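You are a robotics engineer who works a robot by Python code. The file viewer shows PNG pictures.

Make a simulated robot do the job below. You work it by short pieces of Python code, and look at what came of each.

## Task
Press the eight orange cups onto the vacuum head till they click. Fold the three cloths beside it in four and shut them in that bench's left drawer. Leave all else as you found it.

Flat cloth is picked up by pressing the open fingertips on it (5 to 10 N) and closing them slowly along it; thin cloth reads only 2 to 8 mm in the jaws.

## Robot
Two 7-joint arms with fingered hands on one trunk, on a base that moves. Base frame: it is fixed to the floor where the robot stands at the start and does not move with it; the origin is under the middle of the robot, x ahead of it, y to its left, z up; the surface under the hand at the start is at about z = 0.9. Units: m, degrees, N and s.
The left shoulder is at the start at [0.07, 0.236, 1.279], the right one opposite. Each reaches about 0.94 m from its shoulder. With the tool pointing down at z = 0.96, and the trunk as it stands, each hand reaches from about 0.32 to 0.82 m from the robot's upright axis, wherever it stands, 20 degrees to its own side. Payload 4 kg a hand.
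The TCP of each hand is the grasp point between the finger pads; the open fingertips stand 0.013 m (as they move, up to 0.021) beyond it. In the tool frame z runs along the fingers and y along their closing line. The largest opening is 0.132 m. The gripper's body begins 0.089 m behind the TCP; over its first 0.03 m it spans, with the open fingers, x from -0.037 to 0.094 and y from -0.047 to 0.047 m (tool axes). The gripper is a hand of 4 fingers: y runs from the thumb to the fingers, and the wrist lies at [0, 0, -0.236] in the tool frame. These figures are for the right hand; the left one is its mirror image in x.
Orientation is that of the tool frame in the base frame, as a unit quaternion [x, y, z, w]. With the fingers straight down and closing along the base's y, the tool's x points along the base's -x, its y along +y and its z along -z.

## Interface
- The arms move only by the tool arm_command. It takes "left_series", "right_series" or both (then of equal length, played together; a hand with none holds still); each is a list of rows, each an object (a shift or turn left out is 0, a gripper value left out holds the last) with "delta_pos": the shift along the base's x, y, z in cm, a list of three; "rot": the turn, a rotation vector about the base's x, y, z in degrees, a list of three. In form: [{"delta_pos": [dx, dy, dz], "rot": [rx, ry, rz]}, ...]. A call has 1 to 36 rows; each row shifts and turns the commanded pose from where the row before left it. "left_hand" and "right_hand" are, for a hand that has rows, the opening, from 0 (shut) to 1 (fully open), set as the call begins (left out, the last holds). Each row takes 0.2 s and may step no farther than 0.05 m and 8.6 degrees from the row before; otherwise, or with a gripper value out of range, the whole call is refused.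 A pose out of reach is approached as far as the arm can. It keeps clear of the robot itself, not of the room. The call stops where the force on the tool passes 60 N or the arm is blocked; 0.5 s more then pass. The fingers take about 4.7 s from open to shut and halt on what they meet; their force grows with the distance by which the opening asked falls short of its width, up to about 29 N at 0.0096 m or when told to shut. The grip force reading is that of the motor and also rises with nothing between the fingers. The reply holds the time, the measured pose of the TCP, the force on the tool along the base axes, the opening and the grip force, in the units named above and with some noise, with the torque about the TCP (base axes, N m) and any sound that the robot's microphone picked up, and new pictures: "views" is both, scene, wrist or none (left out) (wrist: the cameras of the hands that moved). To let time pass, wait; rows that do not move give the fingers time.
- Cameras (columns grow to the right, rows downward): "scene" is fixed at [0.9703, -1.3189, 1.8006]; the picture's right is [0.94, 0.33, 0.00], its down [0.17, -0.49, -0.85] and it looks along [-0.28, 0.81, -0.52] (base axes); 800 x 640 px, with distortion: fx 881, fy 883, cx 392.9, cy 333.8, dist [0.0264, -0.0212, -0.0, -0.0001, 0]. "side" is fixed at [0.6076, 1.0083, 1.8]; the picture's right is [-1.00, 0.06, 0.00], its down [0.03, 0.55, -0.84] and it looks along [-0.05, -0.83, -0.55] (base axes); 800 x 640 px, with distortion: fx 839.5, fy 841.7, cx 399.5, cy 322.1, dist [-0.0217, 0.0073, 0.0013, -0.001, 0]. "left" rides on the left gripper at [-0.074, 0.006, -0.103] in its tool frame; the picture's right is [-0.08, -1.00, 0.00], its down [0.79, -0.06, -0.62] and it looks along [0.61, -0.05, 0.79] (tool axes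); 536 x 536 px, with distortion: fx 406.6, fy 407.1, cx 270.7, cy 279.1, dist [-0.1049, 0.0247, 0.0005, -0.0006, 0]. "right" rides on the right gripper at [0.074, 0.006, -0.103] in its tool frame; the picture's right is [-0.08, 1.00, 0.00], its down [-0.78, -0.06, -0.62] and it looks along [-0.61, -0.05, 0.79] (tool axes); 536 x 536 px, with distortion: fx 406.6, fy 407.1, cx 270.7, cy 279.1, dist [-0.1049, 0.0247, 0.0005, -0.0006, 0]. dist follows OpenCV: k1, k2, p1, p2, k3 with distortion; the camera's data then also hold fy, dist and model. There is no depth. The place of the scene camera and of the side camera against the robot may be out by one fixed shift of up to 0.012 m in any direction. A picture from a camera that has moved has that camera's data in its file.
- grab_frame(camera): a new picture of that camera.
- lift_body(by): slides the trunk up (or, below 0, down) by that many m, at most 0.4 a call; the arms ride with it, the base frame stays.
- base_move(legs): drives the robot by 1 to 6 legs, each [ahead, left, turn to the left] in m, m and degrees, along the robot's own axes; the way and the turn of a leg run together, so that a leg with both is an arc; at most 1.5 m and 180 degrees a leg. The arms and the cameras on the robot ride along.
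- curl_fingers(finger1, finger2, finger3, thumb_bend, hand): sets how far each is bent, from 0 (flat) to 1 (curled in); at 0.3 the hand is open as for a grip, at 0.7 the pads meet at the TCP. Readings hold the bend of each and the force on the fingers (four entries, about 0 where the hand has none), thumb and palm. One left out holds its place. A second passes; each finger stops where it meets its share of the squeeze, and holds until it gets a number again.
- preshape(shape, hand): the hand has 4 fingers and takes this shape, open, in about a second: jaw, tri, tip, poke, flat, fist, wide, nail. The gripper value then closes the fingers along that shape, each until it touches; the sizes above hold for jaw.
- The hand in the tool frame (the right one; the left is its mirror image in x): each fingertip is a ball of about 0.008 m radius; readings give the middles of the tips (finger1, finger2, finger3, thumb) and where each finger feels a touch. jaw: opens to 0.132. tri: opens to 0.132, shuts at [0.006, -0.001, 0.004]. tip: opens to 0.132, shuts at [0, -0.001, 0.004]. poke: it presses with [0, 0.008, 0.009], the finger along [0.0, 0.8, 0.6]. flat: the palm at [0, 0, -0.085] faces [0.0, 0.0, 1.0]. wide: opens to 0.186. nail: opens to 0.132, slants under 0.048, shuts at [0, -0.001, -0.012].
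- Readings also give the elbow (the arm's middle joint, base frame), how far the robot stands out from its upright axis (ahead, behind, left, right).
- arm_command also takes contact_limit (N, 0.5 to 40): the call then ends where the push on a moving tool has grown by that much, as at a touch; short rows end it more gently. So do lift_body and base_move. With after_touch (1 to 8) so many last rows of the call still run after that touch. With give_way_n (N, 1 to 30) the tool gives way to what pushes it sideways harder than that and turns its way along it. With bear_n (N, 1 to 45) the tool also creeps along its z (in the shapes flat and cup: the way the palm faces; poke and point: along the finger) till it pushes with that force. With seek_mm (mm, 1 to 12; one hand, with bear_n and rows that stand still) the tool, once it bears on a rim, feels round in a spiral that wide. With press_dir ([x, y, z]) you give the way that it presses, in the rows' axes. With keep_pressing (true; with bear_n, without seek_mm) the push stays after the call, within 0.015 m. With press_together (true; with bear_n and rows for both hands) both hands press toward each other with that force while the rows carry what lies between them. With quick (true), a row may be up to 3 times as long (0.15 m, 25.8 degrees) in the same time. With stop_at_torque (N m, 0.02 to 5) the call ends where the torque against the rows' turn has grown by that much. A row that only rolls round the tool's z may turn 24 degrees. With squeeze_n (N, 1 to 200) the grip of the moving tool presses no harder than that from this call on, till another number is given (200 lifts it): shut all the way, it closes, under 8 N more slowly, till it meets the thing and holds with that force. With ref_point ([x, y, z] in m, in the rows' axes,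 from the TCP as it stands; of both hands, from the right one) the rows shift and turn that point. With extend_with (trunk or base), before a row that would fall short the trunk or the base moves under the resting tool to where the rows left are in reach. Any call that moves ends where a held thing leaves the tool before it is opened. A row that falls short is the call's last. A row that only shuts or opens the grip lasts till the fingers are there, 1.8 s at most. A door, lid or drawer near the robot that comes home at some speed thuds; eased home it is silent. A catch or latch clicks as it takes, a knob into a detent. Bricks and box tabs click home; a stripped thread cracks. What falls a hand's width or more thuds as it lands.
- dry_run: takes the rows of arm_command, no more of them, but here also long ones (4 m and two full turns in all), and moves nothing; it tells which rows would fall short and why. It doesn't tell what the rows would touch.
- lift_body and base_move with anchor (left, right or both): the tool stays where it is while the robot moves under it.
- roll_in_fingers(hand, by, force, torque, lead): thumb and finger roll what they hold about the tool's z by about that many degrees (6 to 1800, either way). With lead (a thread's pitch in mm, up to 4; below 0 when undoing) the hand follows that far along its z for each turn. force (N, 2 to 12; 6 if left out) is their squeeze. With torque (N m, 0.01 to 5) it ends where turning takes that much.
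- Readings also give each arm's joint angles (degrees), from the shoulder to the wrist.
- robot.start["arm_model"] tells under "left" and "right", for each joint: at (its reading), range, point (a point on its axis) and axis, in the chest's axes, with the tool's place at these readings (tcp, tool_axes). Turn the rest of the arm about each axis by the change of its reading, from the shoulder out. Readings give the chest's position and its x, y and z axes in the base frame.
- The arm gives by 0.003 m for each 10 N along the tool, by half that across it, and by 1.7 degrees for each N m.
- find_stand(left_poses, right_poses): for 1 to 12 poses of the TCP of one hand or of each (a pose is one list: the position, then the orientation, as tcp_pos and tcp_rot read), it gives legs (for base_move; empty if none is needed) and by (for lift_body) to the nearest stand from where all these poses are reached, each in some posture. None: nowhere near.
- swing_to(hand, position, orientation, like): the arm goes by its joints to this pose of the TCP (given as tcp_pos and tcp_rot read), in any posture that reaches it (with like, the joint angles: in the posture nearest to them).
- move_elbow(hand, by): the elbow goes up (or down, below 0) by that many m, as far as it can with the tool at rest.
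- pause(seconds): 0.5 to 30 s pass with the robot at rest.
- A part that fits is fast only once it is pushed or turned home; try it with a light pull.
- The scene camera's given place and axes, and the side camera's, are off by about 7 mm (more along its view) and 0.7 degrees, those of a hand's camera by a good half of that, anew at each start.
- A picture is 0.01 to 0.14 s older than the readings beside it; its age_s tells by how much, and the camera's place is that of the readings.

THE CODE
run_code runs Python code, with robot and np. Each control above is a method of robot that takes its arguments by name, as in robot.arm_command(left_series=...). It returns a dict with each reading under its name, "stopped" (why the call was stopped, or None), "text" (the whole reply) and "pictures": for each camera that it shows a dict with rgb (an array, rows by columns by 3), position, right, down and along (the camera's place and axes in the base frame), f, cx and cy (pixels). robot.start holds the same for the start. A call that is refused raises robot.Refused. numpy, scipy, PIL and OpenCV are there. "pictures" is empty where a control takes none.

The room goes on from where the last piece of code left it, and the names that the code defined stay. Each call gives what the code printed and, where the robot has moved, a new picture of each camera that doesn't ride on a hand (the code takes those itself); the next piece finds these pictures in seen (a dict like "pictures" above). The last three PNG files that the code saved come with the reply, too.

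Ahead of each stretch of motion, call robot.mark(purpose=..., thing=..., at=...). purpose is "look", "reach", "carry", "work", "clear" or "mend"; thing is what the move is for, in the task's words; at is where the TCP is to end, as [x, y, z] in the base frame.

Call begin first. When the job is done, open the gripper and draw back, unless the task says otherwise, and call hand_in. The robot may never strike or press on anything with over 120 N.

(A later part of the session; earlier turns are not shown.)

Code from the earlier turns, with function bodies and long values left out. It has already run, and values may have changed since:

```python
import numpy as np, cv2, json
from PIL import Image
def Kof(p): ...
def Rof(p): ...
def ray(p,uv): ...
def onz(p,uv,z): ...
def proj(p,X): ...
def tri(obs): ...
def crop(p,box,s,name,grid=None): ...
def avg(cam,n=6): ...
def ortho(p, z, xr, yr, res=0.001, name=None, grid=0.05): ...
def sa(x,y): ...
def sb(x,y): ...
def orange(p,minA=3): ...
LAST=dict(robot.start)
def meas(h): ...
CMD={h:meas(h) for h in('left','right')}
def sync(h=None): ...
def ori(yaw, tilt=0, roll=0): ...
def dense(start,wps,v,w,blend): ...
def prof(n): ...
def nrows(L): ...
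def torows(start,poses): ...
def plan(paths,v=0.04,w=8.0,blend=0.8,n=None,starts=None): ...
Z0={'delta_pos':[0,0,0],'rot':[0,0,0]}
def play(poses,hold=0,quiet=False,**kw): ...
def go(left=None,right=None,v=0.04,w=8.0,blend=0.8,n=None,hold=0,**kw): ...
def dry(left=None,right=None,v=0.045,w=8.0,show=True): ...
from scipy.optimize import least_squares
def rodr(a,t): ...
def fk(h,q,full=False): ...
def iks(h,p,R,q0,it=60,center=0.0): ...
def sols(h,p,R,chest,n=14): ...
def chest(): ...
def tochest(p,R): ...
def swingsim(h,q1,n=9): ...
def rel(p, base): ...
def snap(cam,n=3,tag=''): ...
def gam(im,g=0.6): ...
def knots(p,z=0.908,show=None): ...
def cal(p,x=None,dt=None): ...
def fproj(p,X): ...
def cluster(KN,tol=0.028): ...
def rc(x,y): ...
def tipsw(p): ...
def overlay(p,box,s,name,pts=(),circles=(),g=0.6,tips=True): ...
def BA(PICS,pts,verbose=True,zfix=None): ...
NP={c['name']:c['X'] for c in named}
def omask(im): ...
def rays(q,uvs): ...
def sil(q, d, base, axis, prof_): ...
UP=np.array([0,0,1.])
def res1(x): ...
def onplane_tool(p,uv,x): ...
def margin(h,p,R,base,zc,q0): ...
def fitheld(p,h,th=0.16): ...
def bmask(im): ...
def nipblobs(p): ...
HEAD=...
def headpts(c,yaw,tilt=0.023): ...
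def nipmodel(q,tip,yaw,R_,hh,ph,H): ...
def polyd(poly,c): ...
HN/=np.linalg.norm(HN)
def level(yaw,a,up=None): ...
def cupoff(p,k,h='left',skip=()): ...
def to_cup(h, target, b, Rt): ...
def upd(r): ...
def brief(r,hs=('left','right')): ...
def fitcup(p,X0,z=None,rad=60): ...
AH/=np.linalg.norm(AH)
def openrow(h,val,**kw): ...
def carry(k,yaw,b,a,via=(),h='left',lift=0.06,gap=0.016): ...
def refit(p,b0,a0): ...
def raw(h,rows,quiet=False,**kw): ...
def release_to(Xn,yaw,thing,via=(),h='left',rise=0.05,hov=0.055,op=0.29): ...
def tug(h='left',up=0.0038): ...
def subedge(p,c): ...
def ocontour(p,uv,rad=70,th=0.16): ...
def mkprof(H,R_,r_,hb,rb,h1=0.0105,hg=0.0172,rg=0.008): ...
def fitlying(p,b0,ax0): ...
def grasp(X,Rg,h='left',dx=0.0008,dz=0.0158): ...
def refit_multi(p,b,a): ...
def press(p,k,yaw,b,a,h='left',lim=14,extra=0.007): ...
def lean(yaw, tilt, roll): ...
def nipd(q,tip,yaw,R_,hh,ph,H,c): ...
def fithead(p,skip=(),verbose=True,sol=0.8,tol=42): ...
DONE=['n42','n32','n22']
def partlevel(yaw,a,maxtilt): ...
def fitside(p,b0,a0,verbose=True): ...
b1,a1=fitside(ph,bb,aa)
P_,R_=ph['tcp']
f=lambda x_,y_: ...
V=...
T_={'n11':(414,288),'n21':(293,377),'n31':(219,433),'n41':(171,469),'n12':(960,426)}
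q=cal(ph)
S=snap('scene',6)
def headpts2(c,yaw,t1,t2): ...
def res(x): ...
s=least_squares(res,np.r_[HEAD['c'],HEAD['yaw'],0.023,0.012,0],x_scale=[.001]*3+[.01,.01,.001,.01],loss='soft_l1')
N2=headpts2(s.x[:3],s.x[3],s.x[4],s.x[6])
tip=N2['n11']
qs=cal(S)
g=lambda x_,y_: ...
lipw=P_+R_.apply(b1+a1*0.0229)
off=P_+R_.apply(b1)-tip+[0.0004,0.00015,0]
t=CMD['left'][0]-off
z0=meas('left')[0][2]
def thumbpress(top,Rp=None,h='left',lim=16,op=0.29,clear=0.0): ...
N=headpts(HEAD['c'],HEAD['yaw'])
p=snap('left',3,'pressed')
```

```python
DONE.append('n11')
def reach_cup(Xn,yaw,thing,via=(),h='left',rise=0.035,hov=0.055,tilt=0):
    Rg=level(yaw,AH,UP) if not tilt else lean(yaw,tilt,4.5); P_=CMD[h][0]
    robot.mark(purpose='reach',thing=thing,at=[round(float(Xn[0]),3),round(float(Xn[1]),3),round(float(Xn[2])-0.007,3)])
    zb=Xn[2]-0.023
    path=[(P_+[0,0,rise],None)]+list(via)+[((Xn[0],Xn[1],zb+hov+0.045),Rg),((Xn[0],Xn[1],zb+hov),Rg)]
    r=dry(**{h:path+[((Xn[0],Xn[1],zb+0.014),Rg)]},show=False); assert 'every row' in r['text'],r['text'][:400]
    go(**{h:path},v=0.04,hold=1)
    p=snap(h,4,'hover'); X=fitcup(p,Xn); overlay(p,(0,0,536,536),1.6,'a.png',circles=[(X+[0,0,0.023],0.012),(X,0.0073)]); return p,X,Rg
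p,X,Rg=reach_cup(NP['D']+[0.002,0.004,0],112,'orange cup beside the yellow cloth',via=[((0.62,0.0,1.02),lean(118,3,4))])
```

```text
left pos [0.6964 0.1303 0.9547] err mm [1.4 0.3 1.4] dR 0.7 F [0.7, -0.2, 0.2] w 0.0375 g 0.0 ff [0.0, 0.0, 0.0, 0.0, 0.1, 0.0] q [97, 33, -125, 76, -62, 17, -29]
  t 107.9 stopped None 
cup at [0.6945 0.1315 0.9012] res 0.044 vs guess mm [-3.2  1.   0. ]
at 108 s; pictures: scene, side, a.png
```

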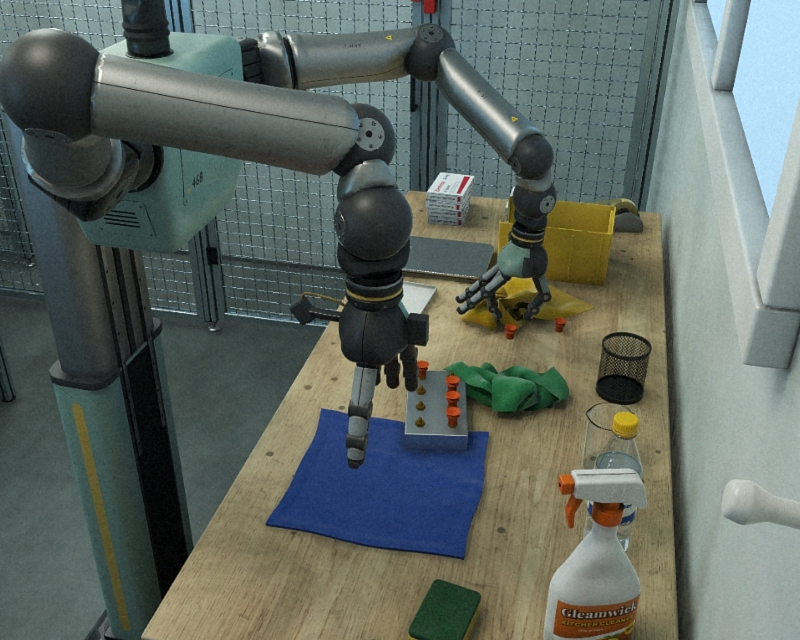

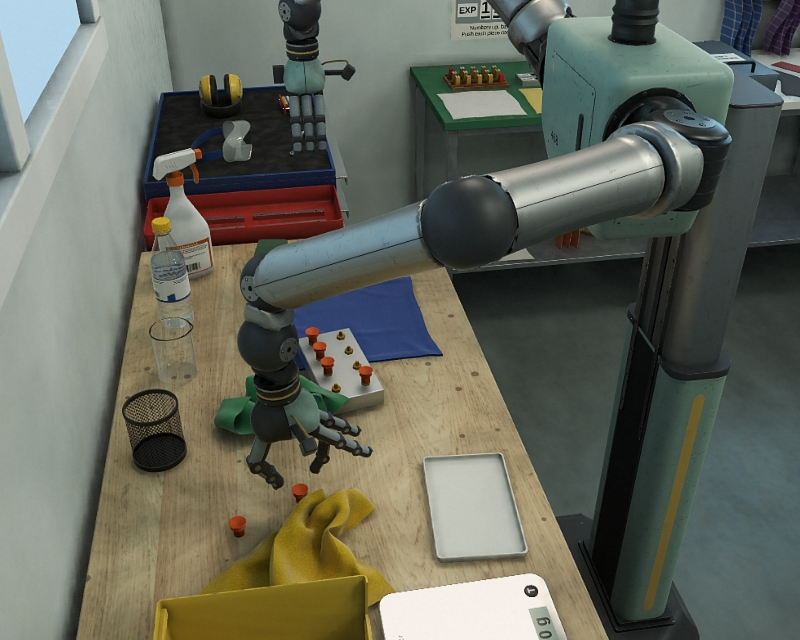

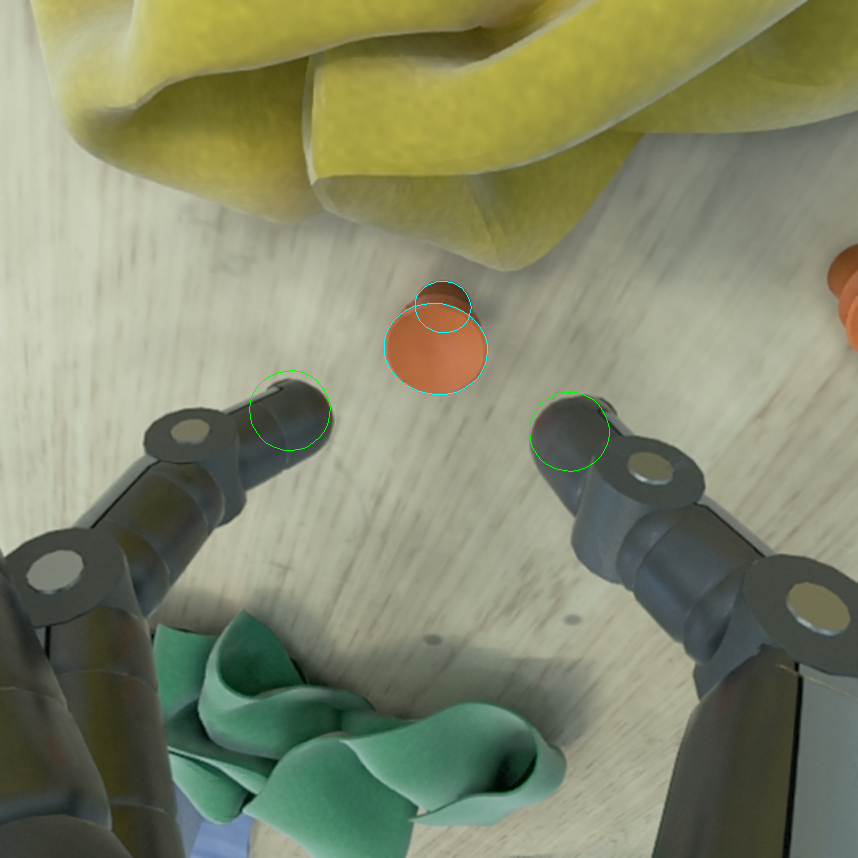

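```python
def seat(p,k,yaw,b,a,h='left'):
    x,use=fithead(p); b,a,nk,e=refit_multi(p,b,a); P_,R_=p['tcp']; tip=headpts(x[:3],x[3])[k]
    off=P_+R_.apply(b)-tip
    print('cup',b.round(4),a.round(3),nk,round(e,3),'bottom-tip mm',(off*1000).round(1))
    assert nk>220 and e<0.15 and np.abs(off[:2]).max()<0.012 and off[2]>0.005 and k in use and abs(x[3]-HEAD['yaw'])<0.04
    if len(use)>1: HEAD.update(c=x[:3],yaw=x[3])
    Rt=level(yaw,a); t=to_cup(h,tip+HN*0.003,b,Rt)
    go(**{h:[(t+HN*0.003,Rt),(t,Rt)]},v=0.01,quiet=True)
    z0=meas(h)[0][2]
    r=raw(h,[{'delta_pos':list(-HN*0.2)}]*5,contact_limit=3); print('dz',round(meas(h)[0][2]-z0,4))
    p=snap(h,3,'placed'); b2,a2,nk,e=refit_multi(p,b,a); P_,R_=p['tcp']; off=P_+R_.apply(b2)-tip; print('placed: bottom-tip mm',(off*1000).round(1),nk)
    return p,tip,off
def docup(X,Rg,k,yaw,via,lift=0.06):
    pg,b,a,e=grasp(X,Rg)
    assert e<0.15 and 0.009<LAST['left_width']<0.02
    ph=carry(k,yaw,b,a,lift=lift,via=via,gap=0.02); overlay(ph,(120,100,420,400),2,'a.png',tips=False)
    pp,tip,off=seat(ph,k,yaw,b,a)
    Image.fromarray(np.hstack([overlay(p_,(120,100,420,400),1.6,None,tips=False) for p_ in(ph,pp)])).save('a.png')
    assert off[2]<-0.003 and np.abs(off[:2]).max()<0.003
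    r=thumbpress(tip+HN*0.0165)
    if 'snap' in r['text']: DONE.append(k)
    p=snap('left',3,'pressed')
    Image.fromarray(np.hstack([overlay(p_,(120,100,420,400),1.5,None,tips=False) for p_ in(ph,pp,p)])).save('a.png')
docup(X,Rg,'n41',135,via=[((0.66,-0.06,1.025),None)],lift=0.07)
```

```text
cup at [0.6946 0.1313 0.9012] res 0.029 vs guess mm [ 0.  -0.2  0.1]
pinch level in tool [ 0.0011 -0.0014  0.0054] F [1.1, 0.0, 1.6]
left pos [0.6933 0.1322 0.9166] err mm [ 1.2 -0.1  1.9] dR 0.6 F [0.5, -0.4, 0.5] w 0.0123 g 7.7 ff [0.0, 5.7, 0.0, 0.0, 6.0, 0.0] q [92, 32, -126, 73, -59, 15, -29]
  t 112.4 stopped None 
held [ 0.0014 -0.0021  0.0101] [ 0.003  0.101 -0.995] 0.036
left pos [ 0.63   -0.2324  0.9771] err mm [ 1.5 -0.1  1.7] dR 0.8 F [0.4, -0.4, 0.0] w 0.0123 g 7.0 ff [0.0, 5.8, 0.0, 0.1, 6.0, 0.0] q [90, 1, -107, 80, -68, 8, 30]
  t 116.8 stopped None 
head ['n31', 'n41'] [ 0.6394 -0.1582  0.9476  0.2915] res px 0.4
cup [ 0.0013 -0.0022  0.0107] [ 0.008  0.094 -0.996] 419 0.039 bottom-tip mm [-2.6 -1.2 16.7]
left pos [ 0.6323 -0.2314  0.9539] err mm [ 1.6 -0.2  1.2] dR 0.9 F [0.2, -0.6, 0.3] w 0.0123 g 6.9 ff [0.0, 5.7, 0.0, 0.1, 5.9, 0.1] q [88, 0, -110, 79, -66, 8, 29]
  t 119.1 stopped None 
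dz -0.0103
placed: bottom-tip mm [-0.4 -0.1 -5.6] 370
left pos [ 0.6133 -0.2516  0.9804] err mm [0. 0. 0.] dR 0.0 F [0.3, -2.2, 5.5] w 0.036 g 0.0 ff [0.0, 0.0, 0.0, 0.0, 5.7, 0.0] q [90, -1, -106, 83, -69, 7, 34]
  t 124.7 stopped stopped in row 7 (left hand): the force on the tool changed by as much as was asked; the commanded pose now lies on the row's line, as far along as the tool got heard: snap | stopped in row 7 (left hand): the force on the tool changed by as much as was asked; the commanded pose now lies on the row's line, as far along as the tool got
dz -0.005 [None, None, None, [-0.003, -0.0314, 0.0147]]
at 125 s; pictures: scene, side, a.png
```

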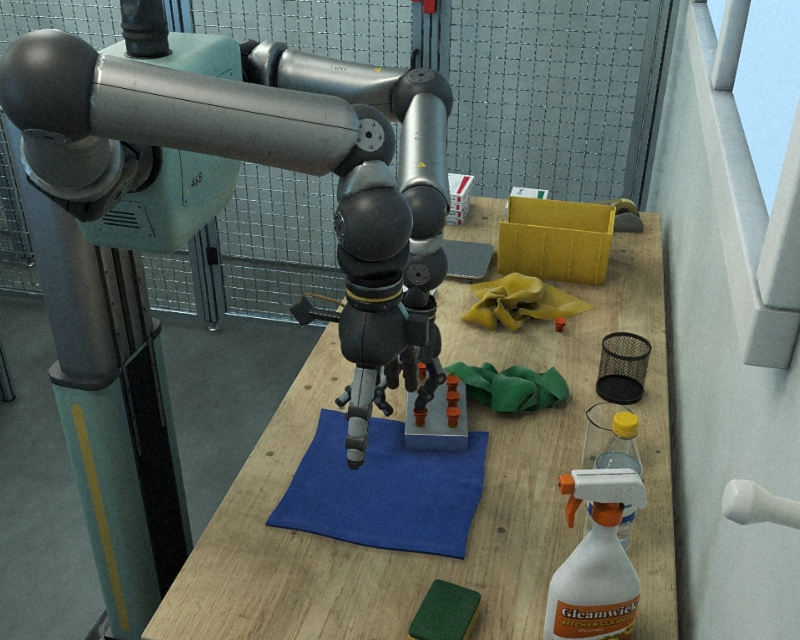

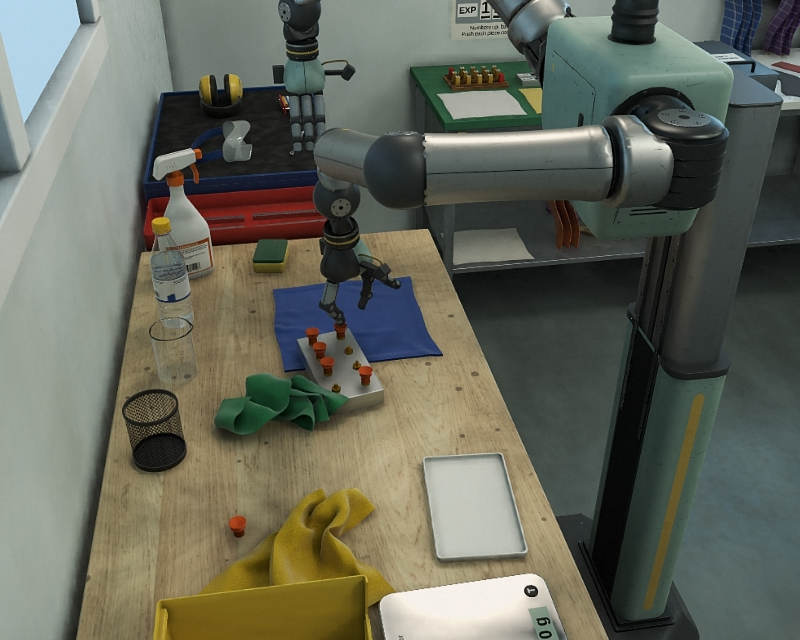

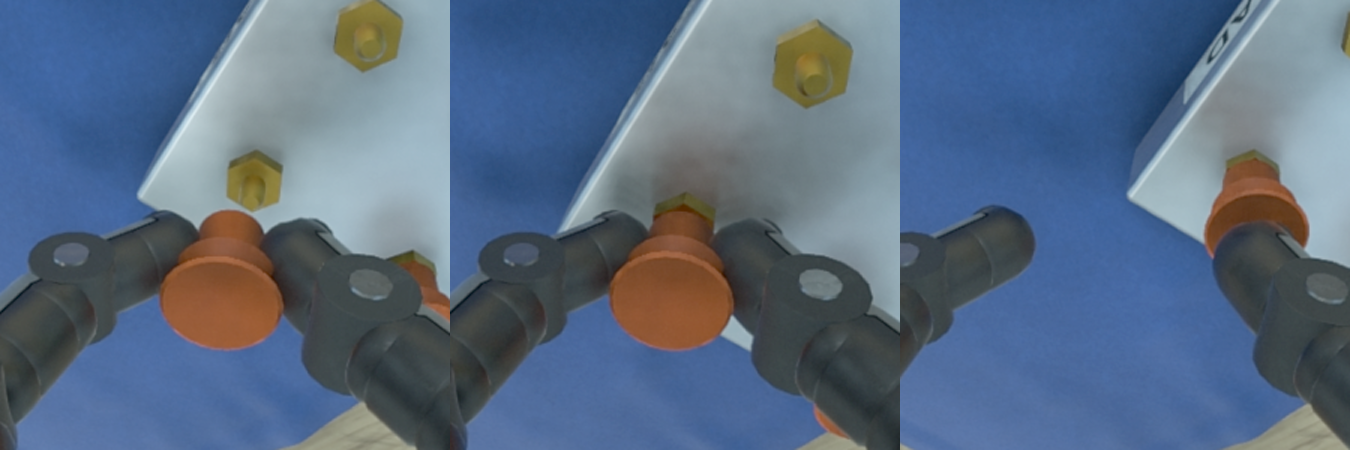

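```python
p,X,Rg=reach_cup(NP['E']+[0.0,0.005,0],130,'orange cup at the back of the bench',via=[((0.69,-0.04,1.03),None)])
assert abs(X[2]-0.902)<0.005
docup(X,Rg,'n31',135,via=[((0.68,-0.04,1.025),None)],lift=0.07)
print(DONE)
```

```text
left pos [0.779  0.1912 0.9527] err mm [ 1.7 -1.6  3. ] dR 0.7 F [-0.1, -0.3, 0.1] w 0.0375 g 0.0 ff [0.0, 0.0, 0.0, 0.0, 0.1, 0.1] q [89, 18, -133, 34, -64, 38, -31]
  t 129.1 stopped None 
cup at [0.7785 0.1906 0.9011] res 0.04 vs guess mm [-2.3  1.   0.5]
cup at [0.7784 0.1907 0.9015] res 0.028 vs guess mm [-0.   0.2  0.3]
pinch level in tool [ 0.     -0.0021  0.0048] F [0.1, 0.3, 2.8]
left pos [0.7769 0.1904 0.9163] err mm [ 1.8 -0.6  3.7] dR 0.7 F [0.3, -0.2, 0.1] w 0.015 g 6.7 ff [0.1, 4.6, 0.1, 0.0, 4.8, 0.0] q [84, 16, -135, 29, -60, 40, -30]
  t 132.5 stopped None 
held [ 0.0005 -0.0043  0.0083] [-0.028  0.074 -0.997] 0.025
left pos [ 0.6168 -0.1888  0.9737] err mm [ 1.7 -0.6  3.4] dR 0.5 F [0.1, -0.3, 0.1] w 0.0141 g 6.8 ff [0.0, 5.0, 0.1, 0.0, 5.1, 0.1] q [91, 6, -109, 87, -69, 7, 32]
  t 137.2 stopped None 
head ['n21', 'n31'] [ 0.6391 -0.1587  0.9472  0.291 ] res px 0.42
cup [ 0.0006 -0.0045  0.0087] [-0.025  0.087 -0.996] 396 0.046 bottom-tip mm [-1.2  1.5 16.5]
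left pos [ 0.6178 -0.1907  0.9504] err mm [ 1.8 -0.4  3.3] dR 0.8 F [0.2, 0.1, 0.2] w 0.0141 g 7.2 ff [0.0, 5.1, 0.0, 0.1, 5.3, 0.0] q [89, 5, -111, 84, -66, 8, 30]
  t 139.2 stopped None 
dz -0.0095
placed: bottom-tip mm [-0.7  0.1 -6.5] 396
left pos [ 0.5983 -0.2079  0.9788] err mm [0. 0. 0.] dR 0.0 F [0.4, 0.8, 3.6] w 0.0393 g 0.0 ff [0.0, 0.0, 0.0, 0.0, 3.8, 0.0] q [91, 5, -108, 89, -69, 7, 35]
  t 144.2 stopped stopped in row 6 (left hand): the force on the tool changed by as much as was asked; the commanded pose now lies on the row's line, as far along as the tool got heard: snap | stopped in row 6 (left hand): the force on the tool changed by as much as was asked; the commanded pose now lies on the row's line, as far along as the tool got
dz -0.0027 [None, None, None, [0.006, -0.0321, 0.0144]]
['n42', 'n32', 'n22', 'n11', 'n41', 'n31']
at 144 s; pictures: scene, side, a.png
```

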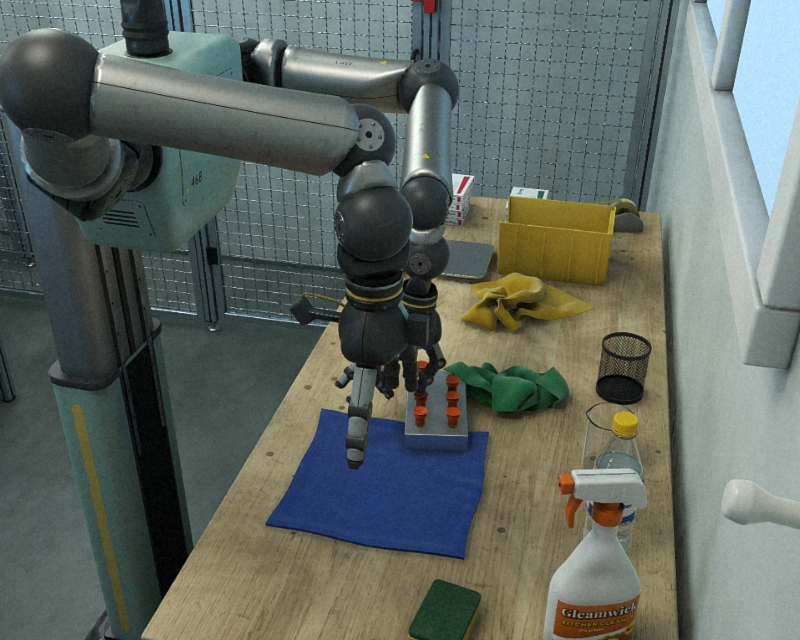

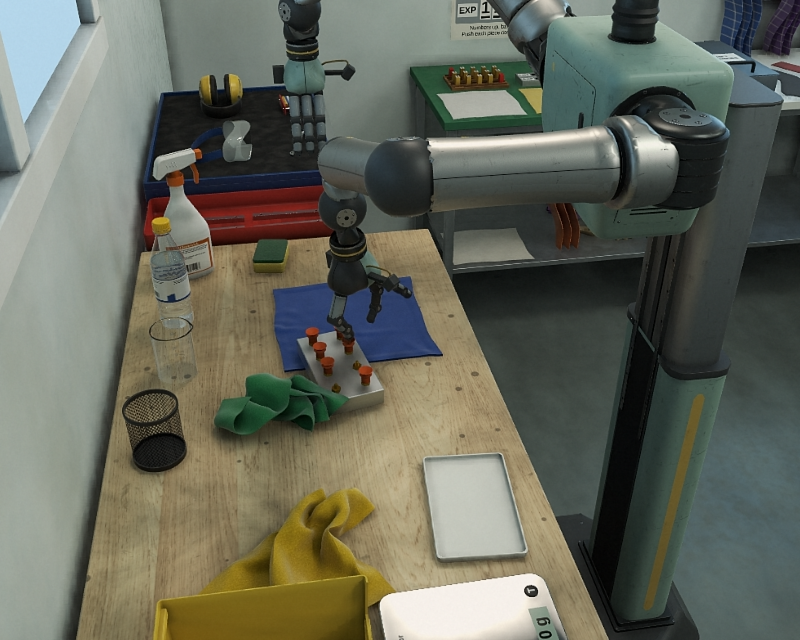

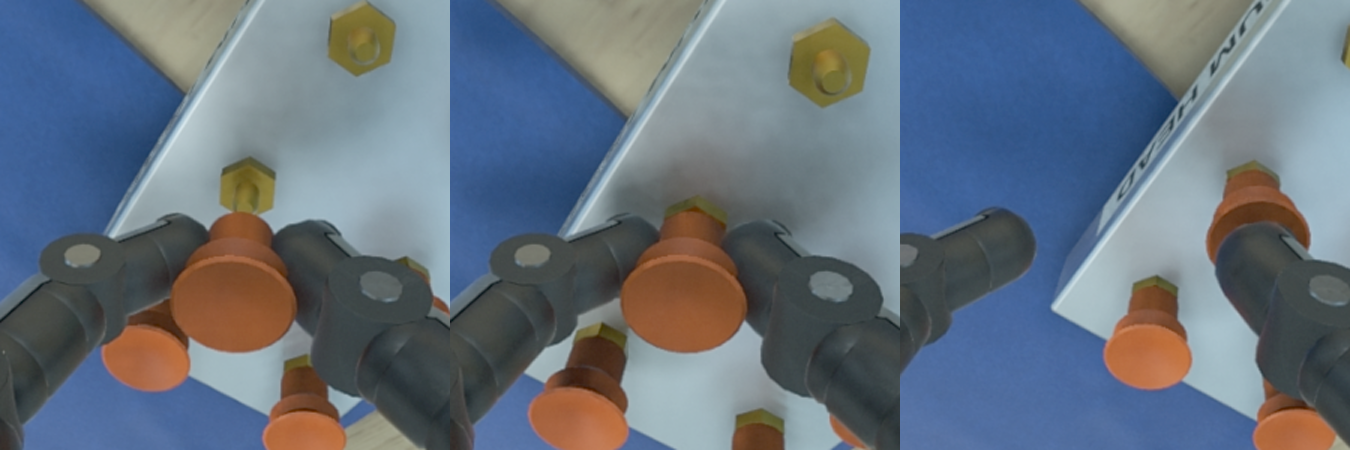

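```python
robot.mark(purpose='reach',thing='yellow cloth',at=[0.62,0.2,0.94])
P_=CMD['left'][0]
path=[(P_+[0,0,0.04],None),((0.60,0.0,1.06),ori(160)),((0.60,0.22,1.09),ori(180))]
r=dry(left=path,show=False); assert 'every row' in r['text'],r['text']
go(left=path,left_hand=0.45,hold=1); sync('left')
Y1=snap('left',6,'yellow'); crop(gam(Y1['rgb'],0.8),(0,0,536,536),2,'a.png',50)
S=snap('scene',8); crop(gam(S['rgb'],0.8),(450,255,610,345),7,'b.png',10)
```

```text
left pos [0.5984 0.2195 1.089 ] err mm [1.6 0.5 1. ] dR 0.6 F [0.1, 0.4, 0.1] w 0.0597 g 0.0 ff [0.1, 0.1, 0.0, 0.0, 0.0, 0.0] q [115, 61, -120, 105, -79, 10, 37]
  t 148.4 stopped None
at 148 s; pictures: scene, side, a.png, b.png
```

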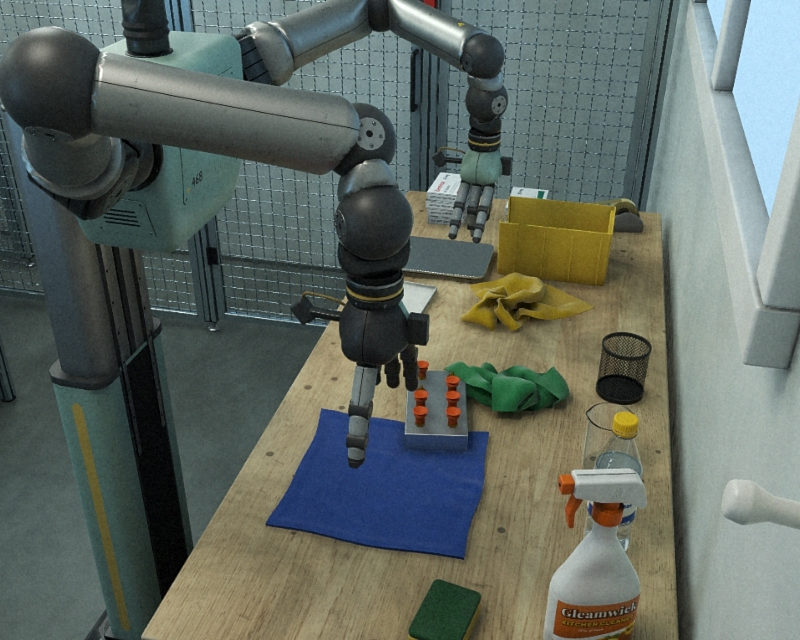

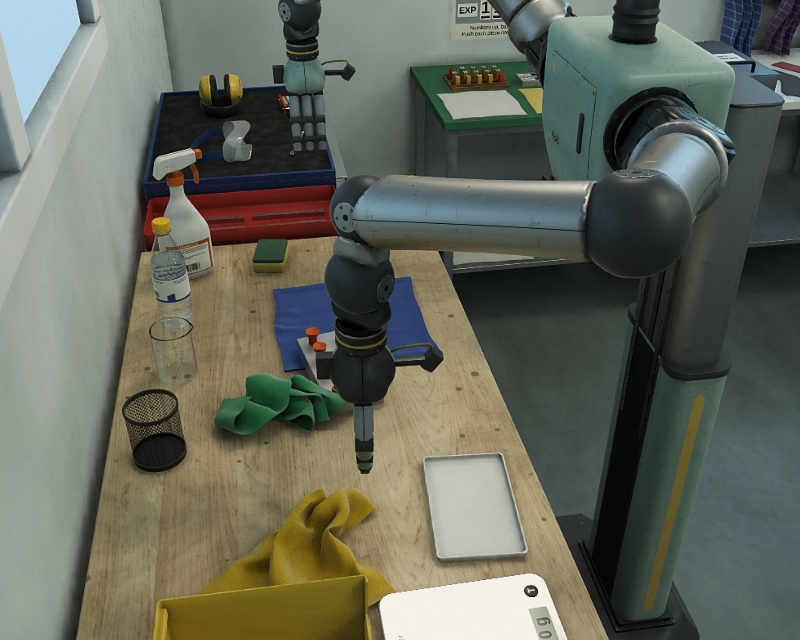

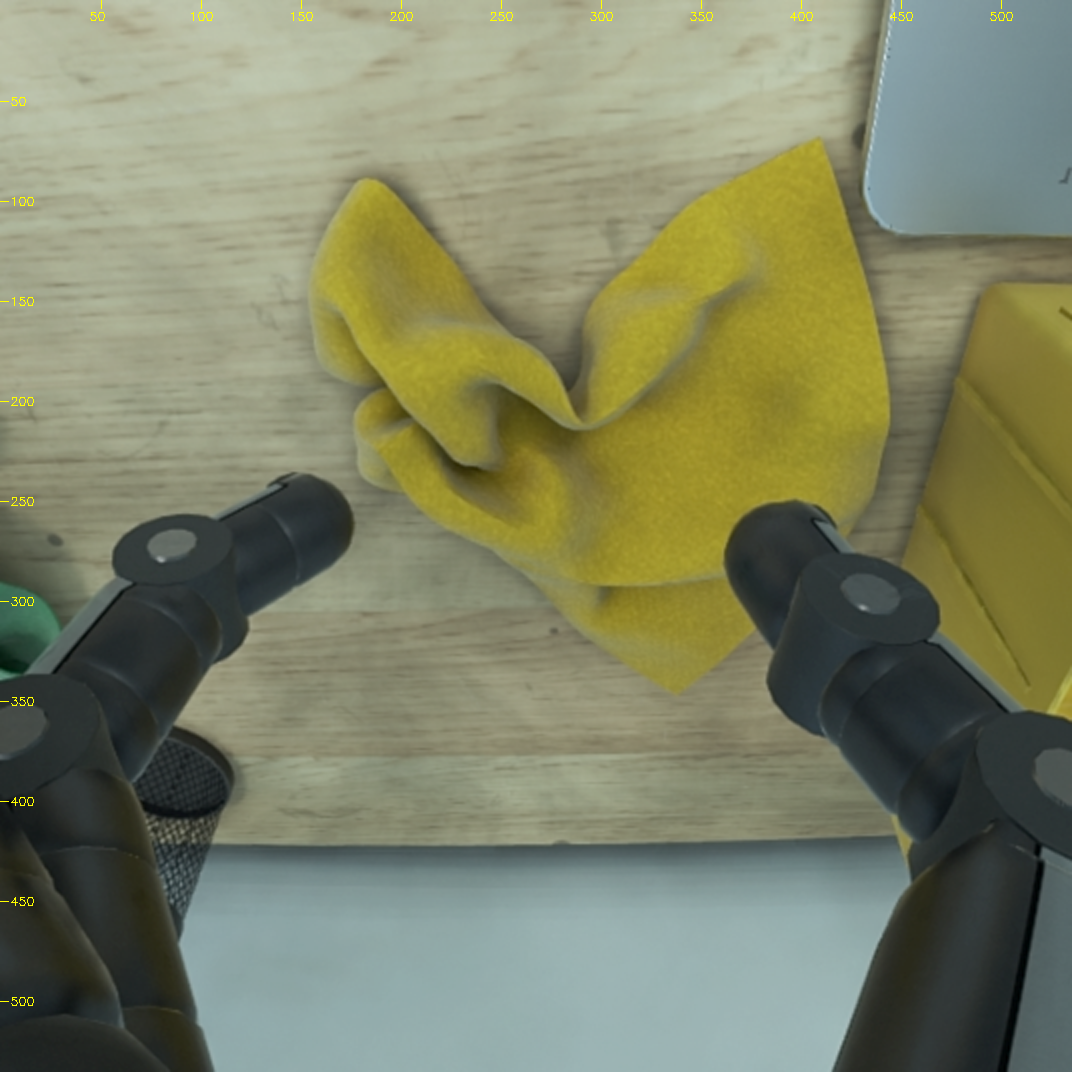

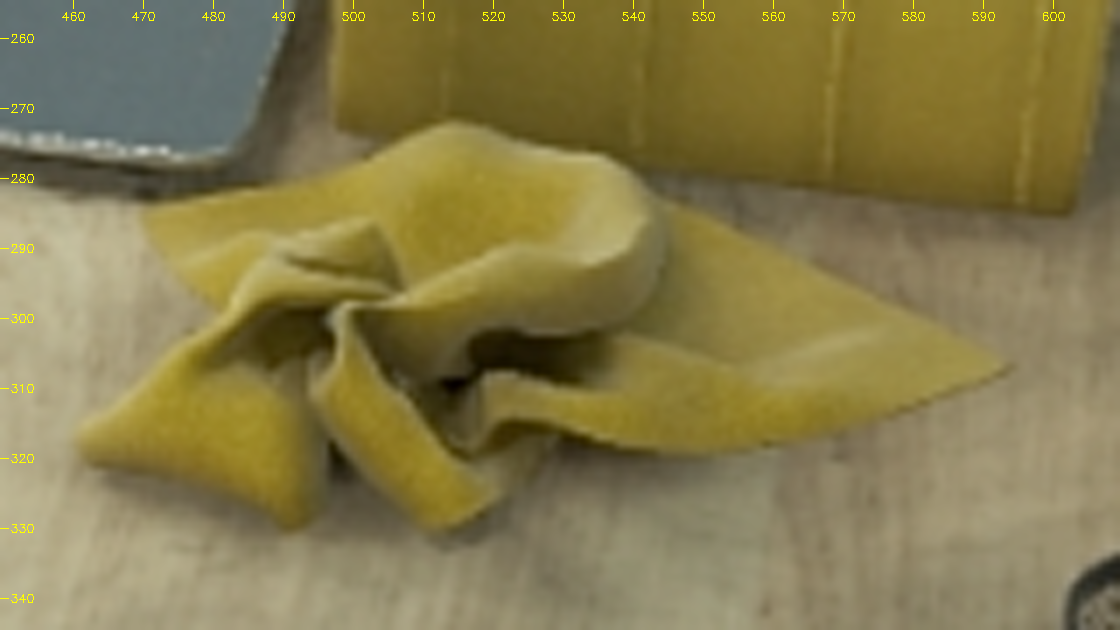

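```python
q=cal(Y1); qs=cal(S)
gs=lambda x_,y_:(450+x_/7-.5,255+y_/7-.5); gh=lambda x_,y_:(x_/2-.5,y_/2-.5)
for nm,a_,b_ in[('Y1c',(821,138),(141,207)),('Y2c',(680,694),(1013,369)),('Y3',(366,178),(76,438)),('Vfold',(583,428),(375,220)),('ridge',(600,585),(620,262))]:
    print(nm,tri([(q,gh(*a_)),(qs,gs(*b_))]))
for uv in[(860,250),(888,400),(690,200),(600,290),(866,190),(885,228)]: print(uv,onz(q,gh(*uv),0.91).round(3))
ortho(q,0.91,(0.5,0.9),(0.05,0.45),0.0005,'a.png',0.02)
```

```text
Y1c (array([0.56543049, 0.30955205, 0.90164094]), [0.0007, 0.0007])
Y2c (array([0.83311332, 0.30572458, 0.89799535]), [0.0008, 0.0008])
Y3 (array([0.58722939, 0.16021318, 0.90612658]), [0.0003, 0.0003])
Vfold (array([0.65335675, 0.23696824, 0.94940261]), [0.0006, 0.0006])
ridge (array([0.72432856, 0.24974744, 0.9429562 ]), [0.0011, 0.0011])
(860, 250) [0.598 0.329 0.91 ]
(888, 400) [0.653 0.356 0.91 ]
(690, 200) [0.586 0.268 0.91 ]
(600, 290) [0.619 0.241 0.91 ]
(866, 190) [0.578 0.326 0.91 ]
(885, 228) [0.59  0.336 0.91 ]
at 148 s; pictures: a.png
```

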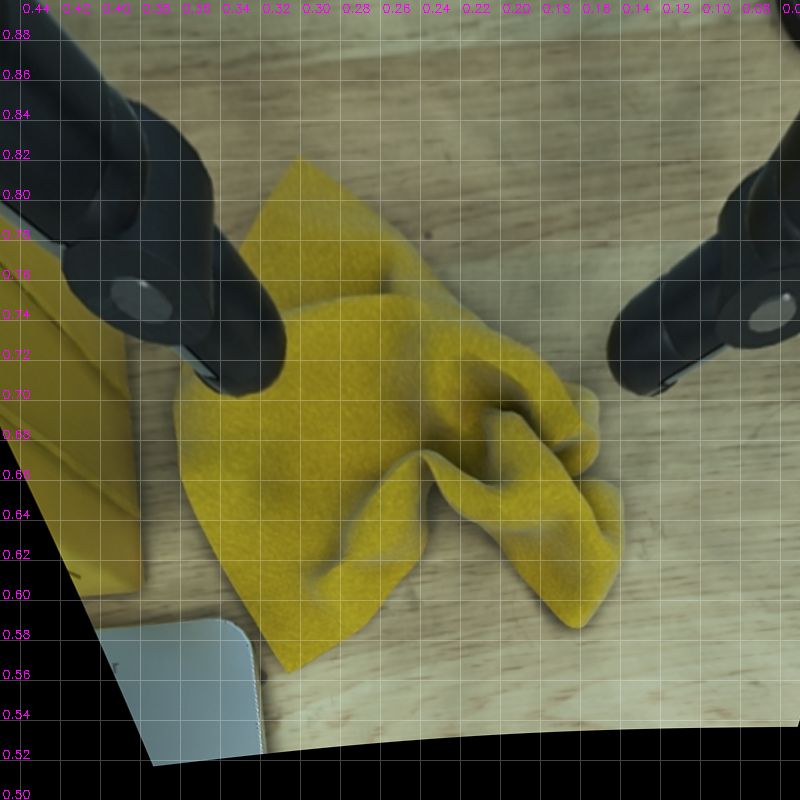

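```python
ZT=0.901
def pinch_cloth(h,pt,Rg,width,bias=0.0,press=6,squeeze=20,zc=None):
    # tool hovers over pt already; bias +1 keeps the fingers still, -1 the thumb
    r=raw(h,[{'delta_pos':[0,0,-0.3]}]*10,contact_limit=press-1)
    n=int(np.ceil(width/0.028/0.2)); step=Rg.apply([0,1,0])*[1,1,0]*bias*width/2/n*100
    r=raw(h,[Z0]+[{'delta_pos':list(step)}]*n+[Z0]*3,bear_n=press,squeeze_n=squeeze,**{h+'_hand':0.0}); return r
robot.mark(purpose='reach',thing='corner of the yellow cloth',at=[0.604,0.286,0.917])
r=upd(robot.preshape(shape='jaw',hand='left'))
Rg=ori(233); pt=np.array([0.604,0.286,0])
path=[(pt+[0,-0.01,1.02],Rg),(pt+[0,0,0.975],Rg),(pt+[0,0,0.95],Rg)]
r=dry(left=path+[(pt+[0,0,0.91],Rg)],show=False); assert 'every row' in r['text'],r['text']
go(left=path,n=16,left_hand=0.32,squeeze_n=20)
p=snap('left',4,'Y1 hover'); overlay(p,(0,0,536,536),1.8,'a.png',pts=[(0.565,0.309,0.902),(0.58,0.304,0.905),(0.627,0.269,0.905)])
```

```text
left pos [0.6037 0.2856 0.9489] err mm [0.3 0.4 1.1] dR 0.3 F [-0.4, 0.2, 0.1] w 0.0435 g 0.1 ff [0.1, 0.0, 0.1, 0.1, 0.1, 0.0] q [97, 61, -122, 90, -64, 3, 77]
  t 153.0 stopped None
at 153 s; pictures: scene, side, a.png
```

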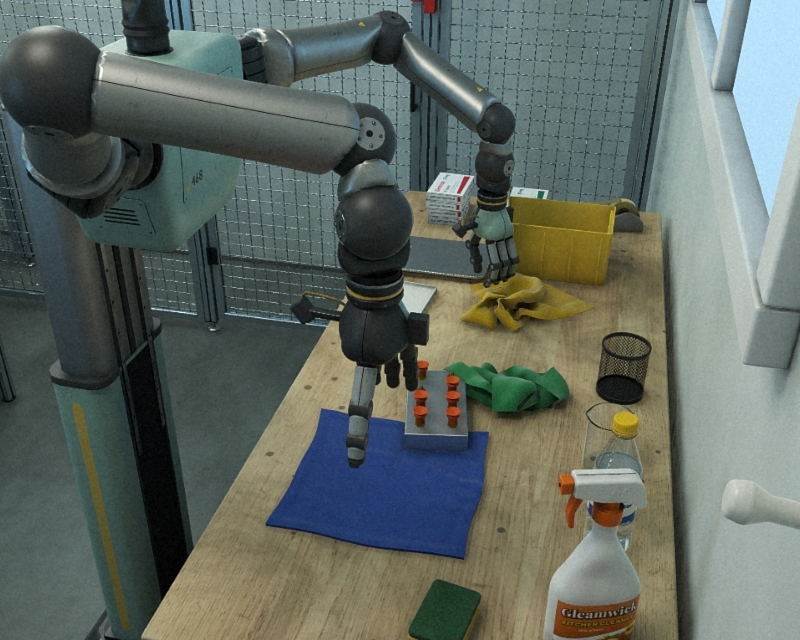

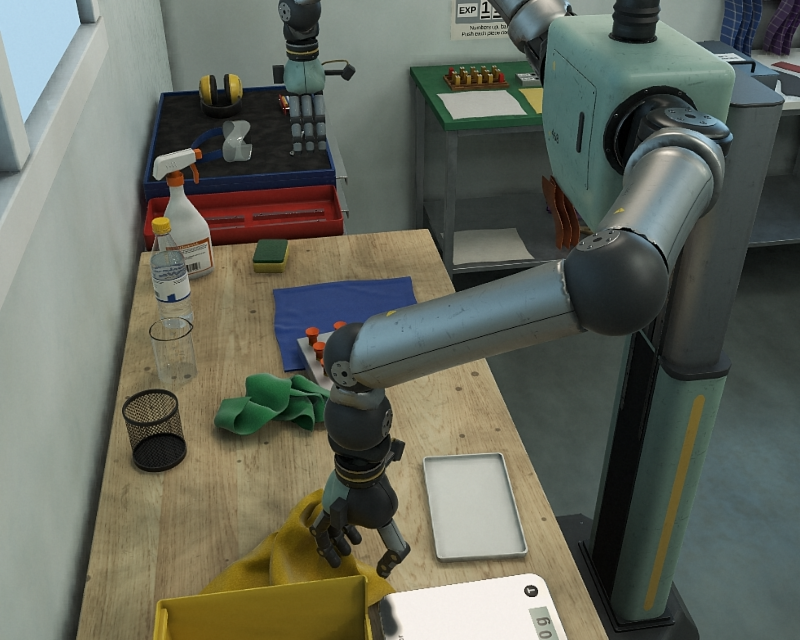

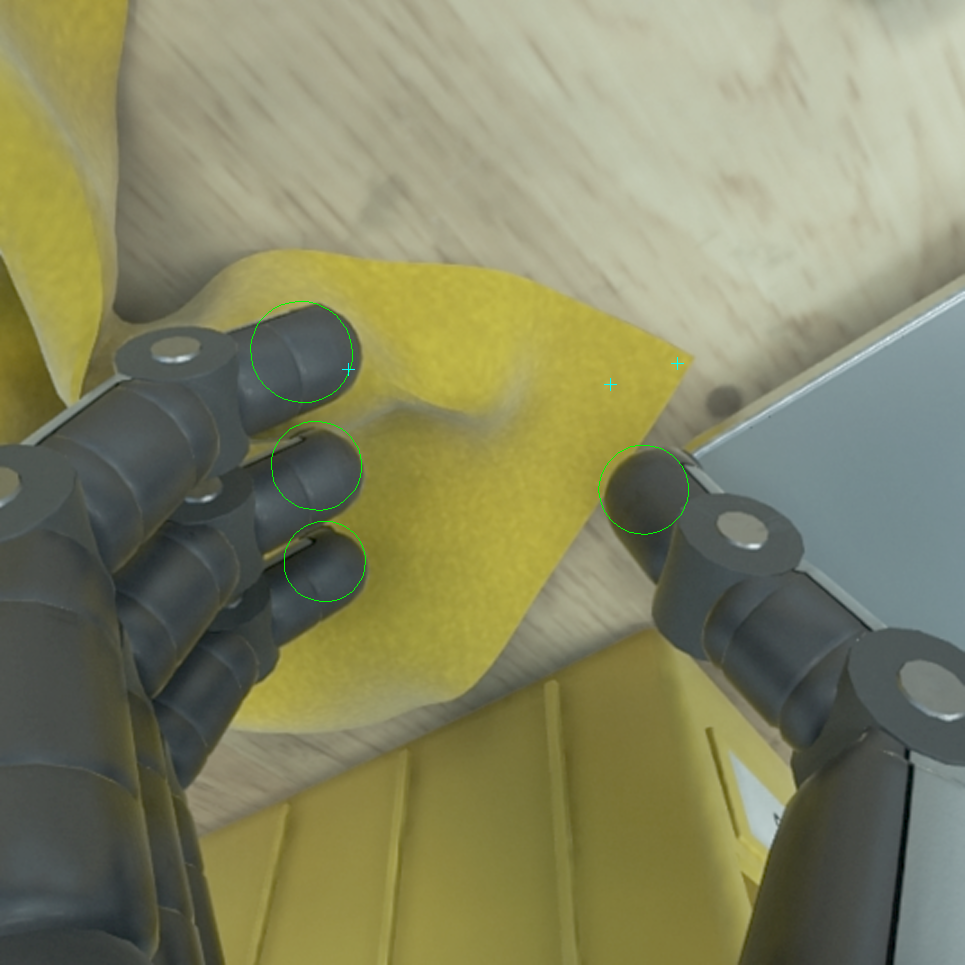

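```python
go(left=[(pt+[-0.001,0.001,0.944],None)],n=1,quiet=True)
r=raw('left',[{'delta_pos':[0,0,-0.4]}]*9,contact_limit=3); print(LAST['left_touch'])
p=snap('left',4,'Y1 down'); overlay(p,(0,0,536,536),1.8,'a.png',tips=False)
```

```text
left pos [0.604  0.2864 0.9154] err mm [0. 0. 0.] dR 0.0 F [-0.2, -0.1, 1.8] w 0.0432 g 0.0 ff [0.1, 0.0, 0.0, 0.1, 0.1, 0.0] q [92, 59, -122, 87, -59, 3, 76]
  t 155.9 stopped stopped in row 9 (left hand): the force on the tool changed by as much as was asked; the commanded pose now lies on the row's line, as far along as the tool got stopped in row 9 (left hand): the force on the tool changed by as much as was asked; the commanded pose now lies on the row's line, as far along as the tool got
[None, None, None, [0.006, -0.0321, 0.0144]]
at 156 s; pictures: scene, side, a.png
```

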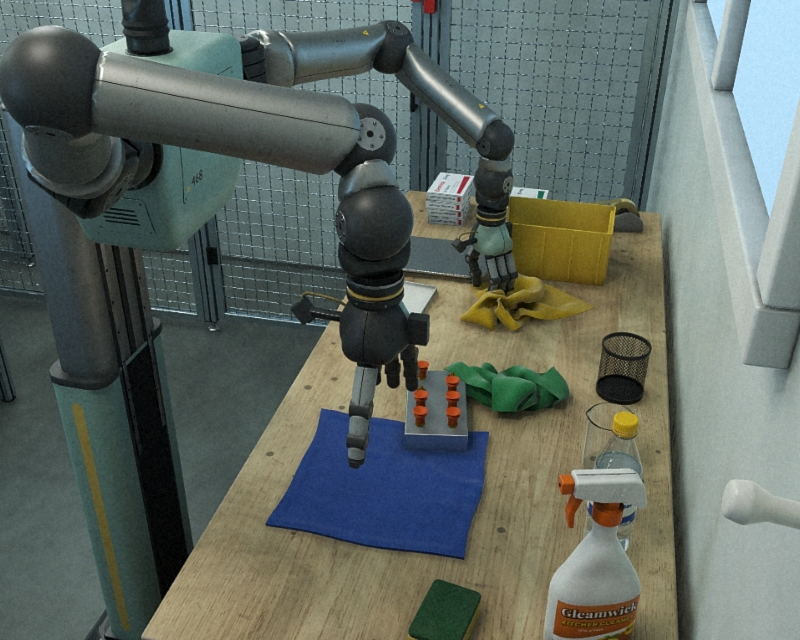

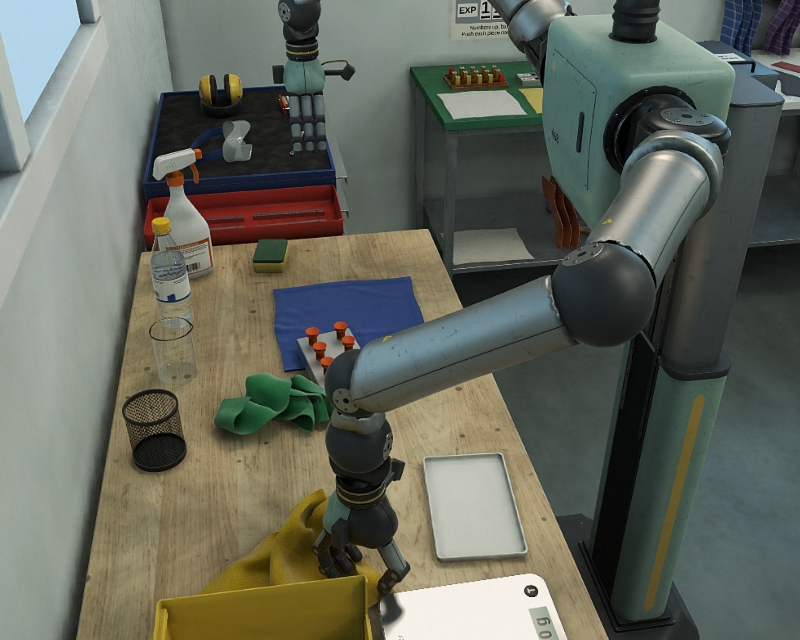

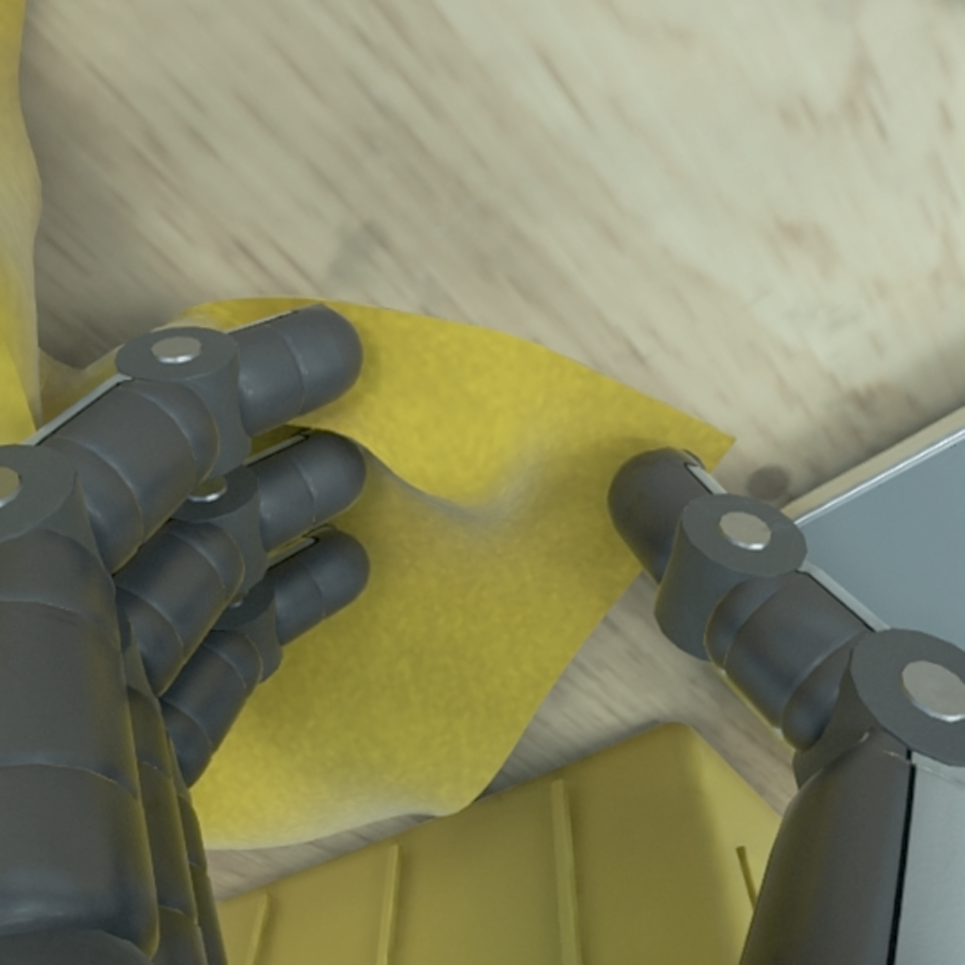

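```python
def shut_on(h,bias=0.0,press=6,squeeze=20,quiet=False):
    width=LAST[h+'_width']; Rg=CMD[h][1]
    n=int(np.ceil(width/0.028/0.2)); step=Rg.apply([0,1,0])*[1,1,0]*bias*width/2/n*100
    return raw(h,[{'delta_pos':list(step)}]*n+[Z0]*3,bear_n=press,squeeze_n=squeeze,quiet=quiet,**{h+'_hand':0.0})
robot.mark(purpose='work',thing='pinch up the corner of the yellow cloth',at=[0.617,0.276,0.915])
r=shut_on('left',bias=0.85); print(LAST['left_fingertips'])
p=snap('left',3,'Y1 shut'); overlay(p,(0,0,536,536),1.8,'a.png',tips=False)
```

```text
left pos [0.6178 0.2761 0.9157] err mm [0. 0. 0.] dR 0.0 F [-0.4, 0.5, 3.7] w 0.0 g 20.2 ff [0.0, 0.0, 0.1, 0.1, 0.0, 0.0] q [91, 57, -121, 85, -60, 3, 77]
  t 158.5 stopped None 
[[-0.0225, -0.0018, 0.0014], [-0.0003, 0.009, 0.006], [0.0227, 0.0, 0.0034], [-0.0003, -0.0092, 0.0044]]
at 159 s; pictures: scene, side, a.png
```

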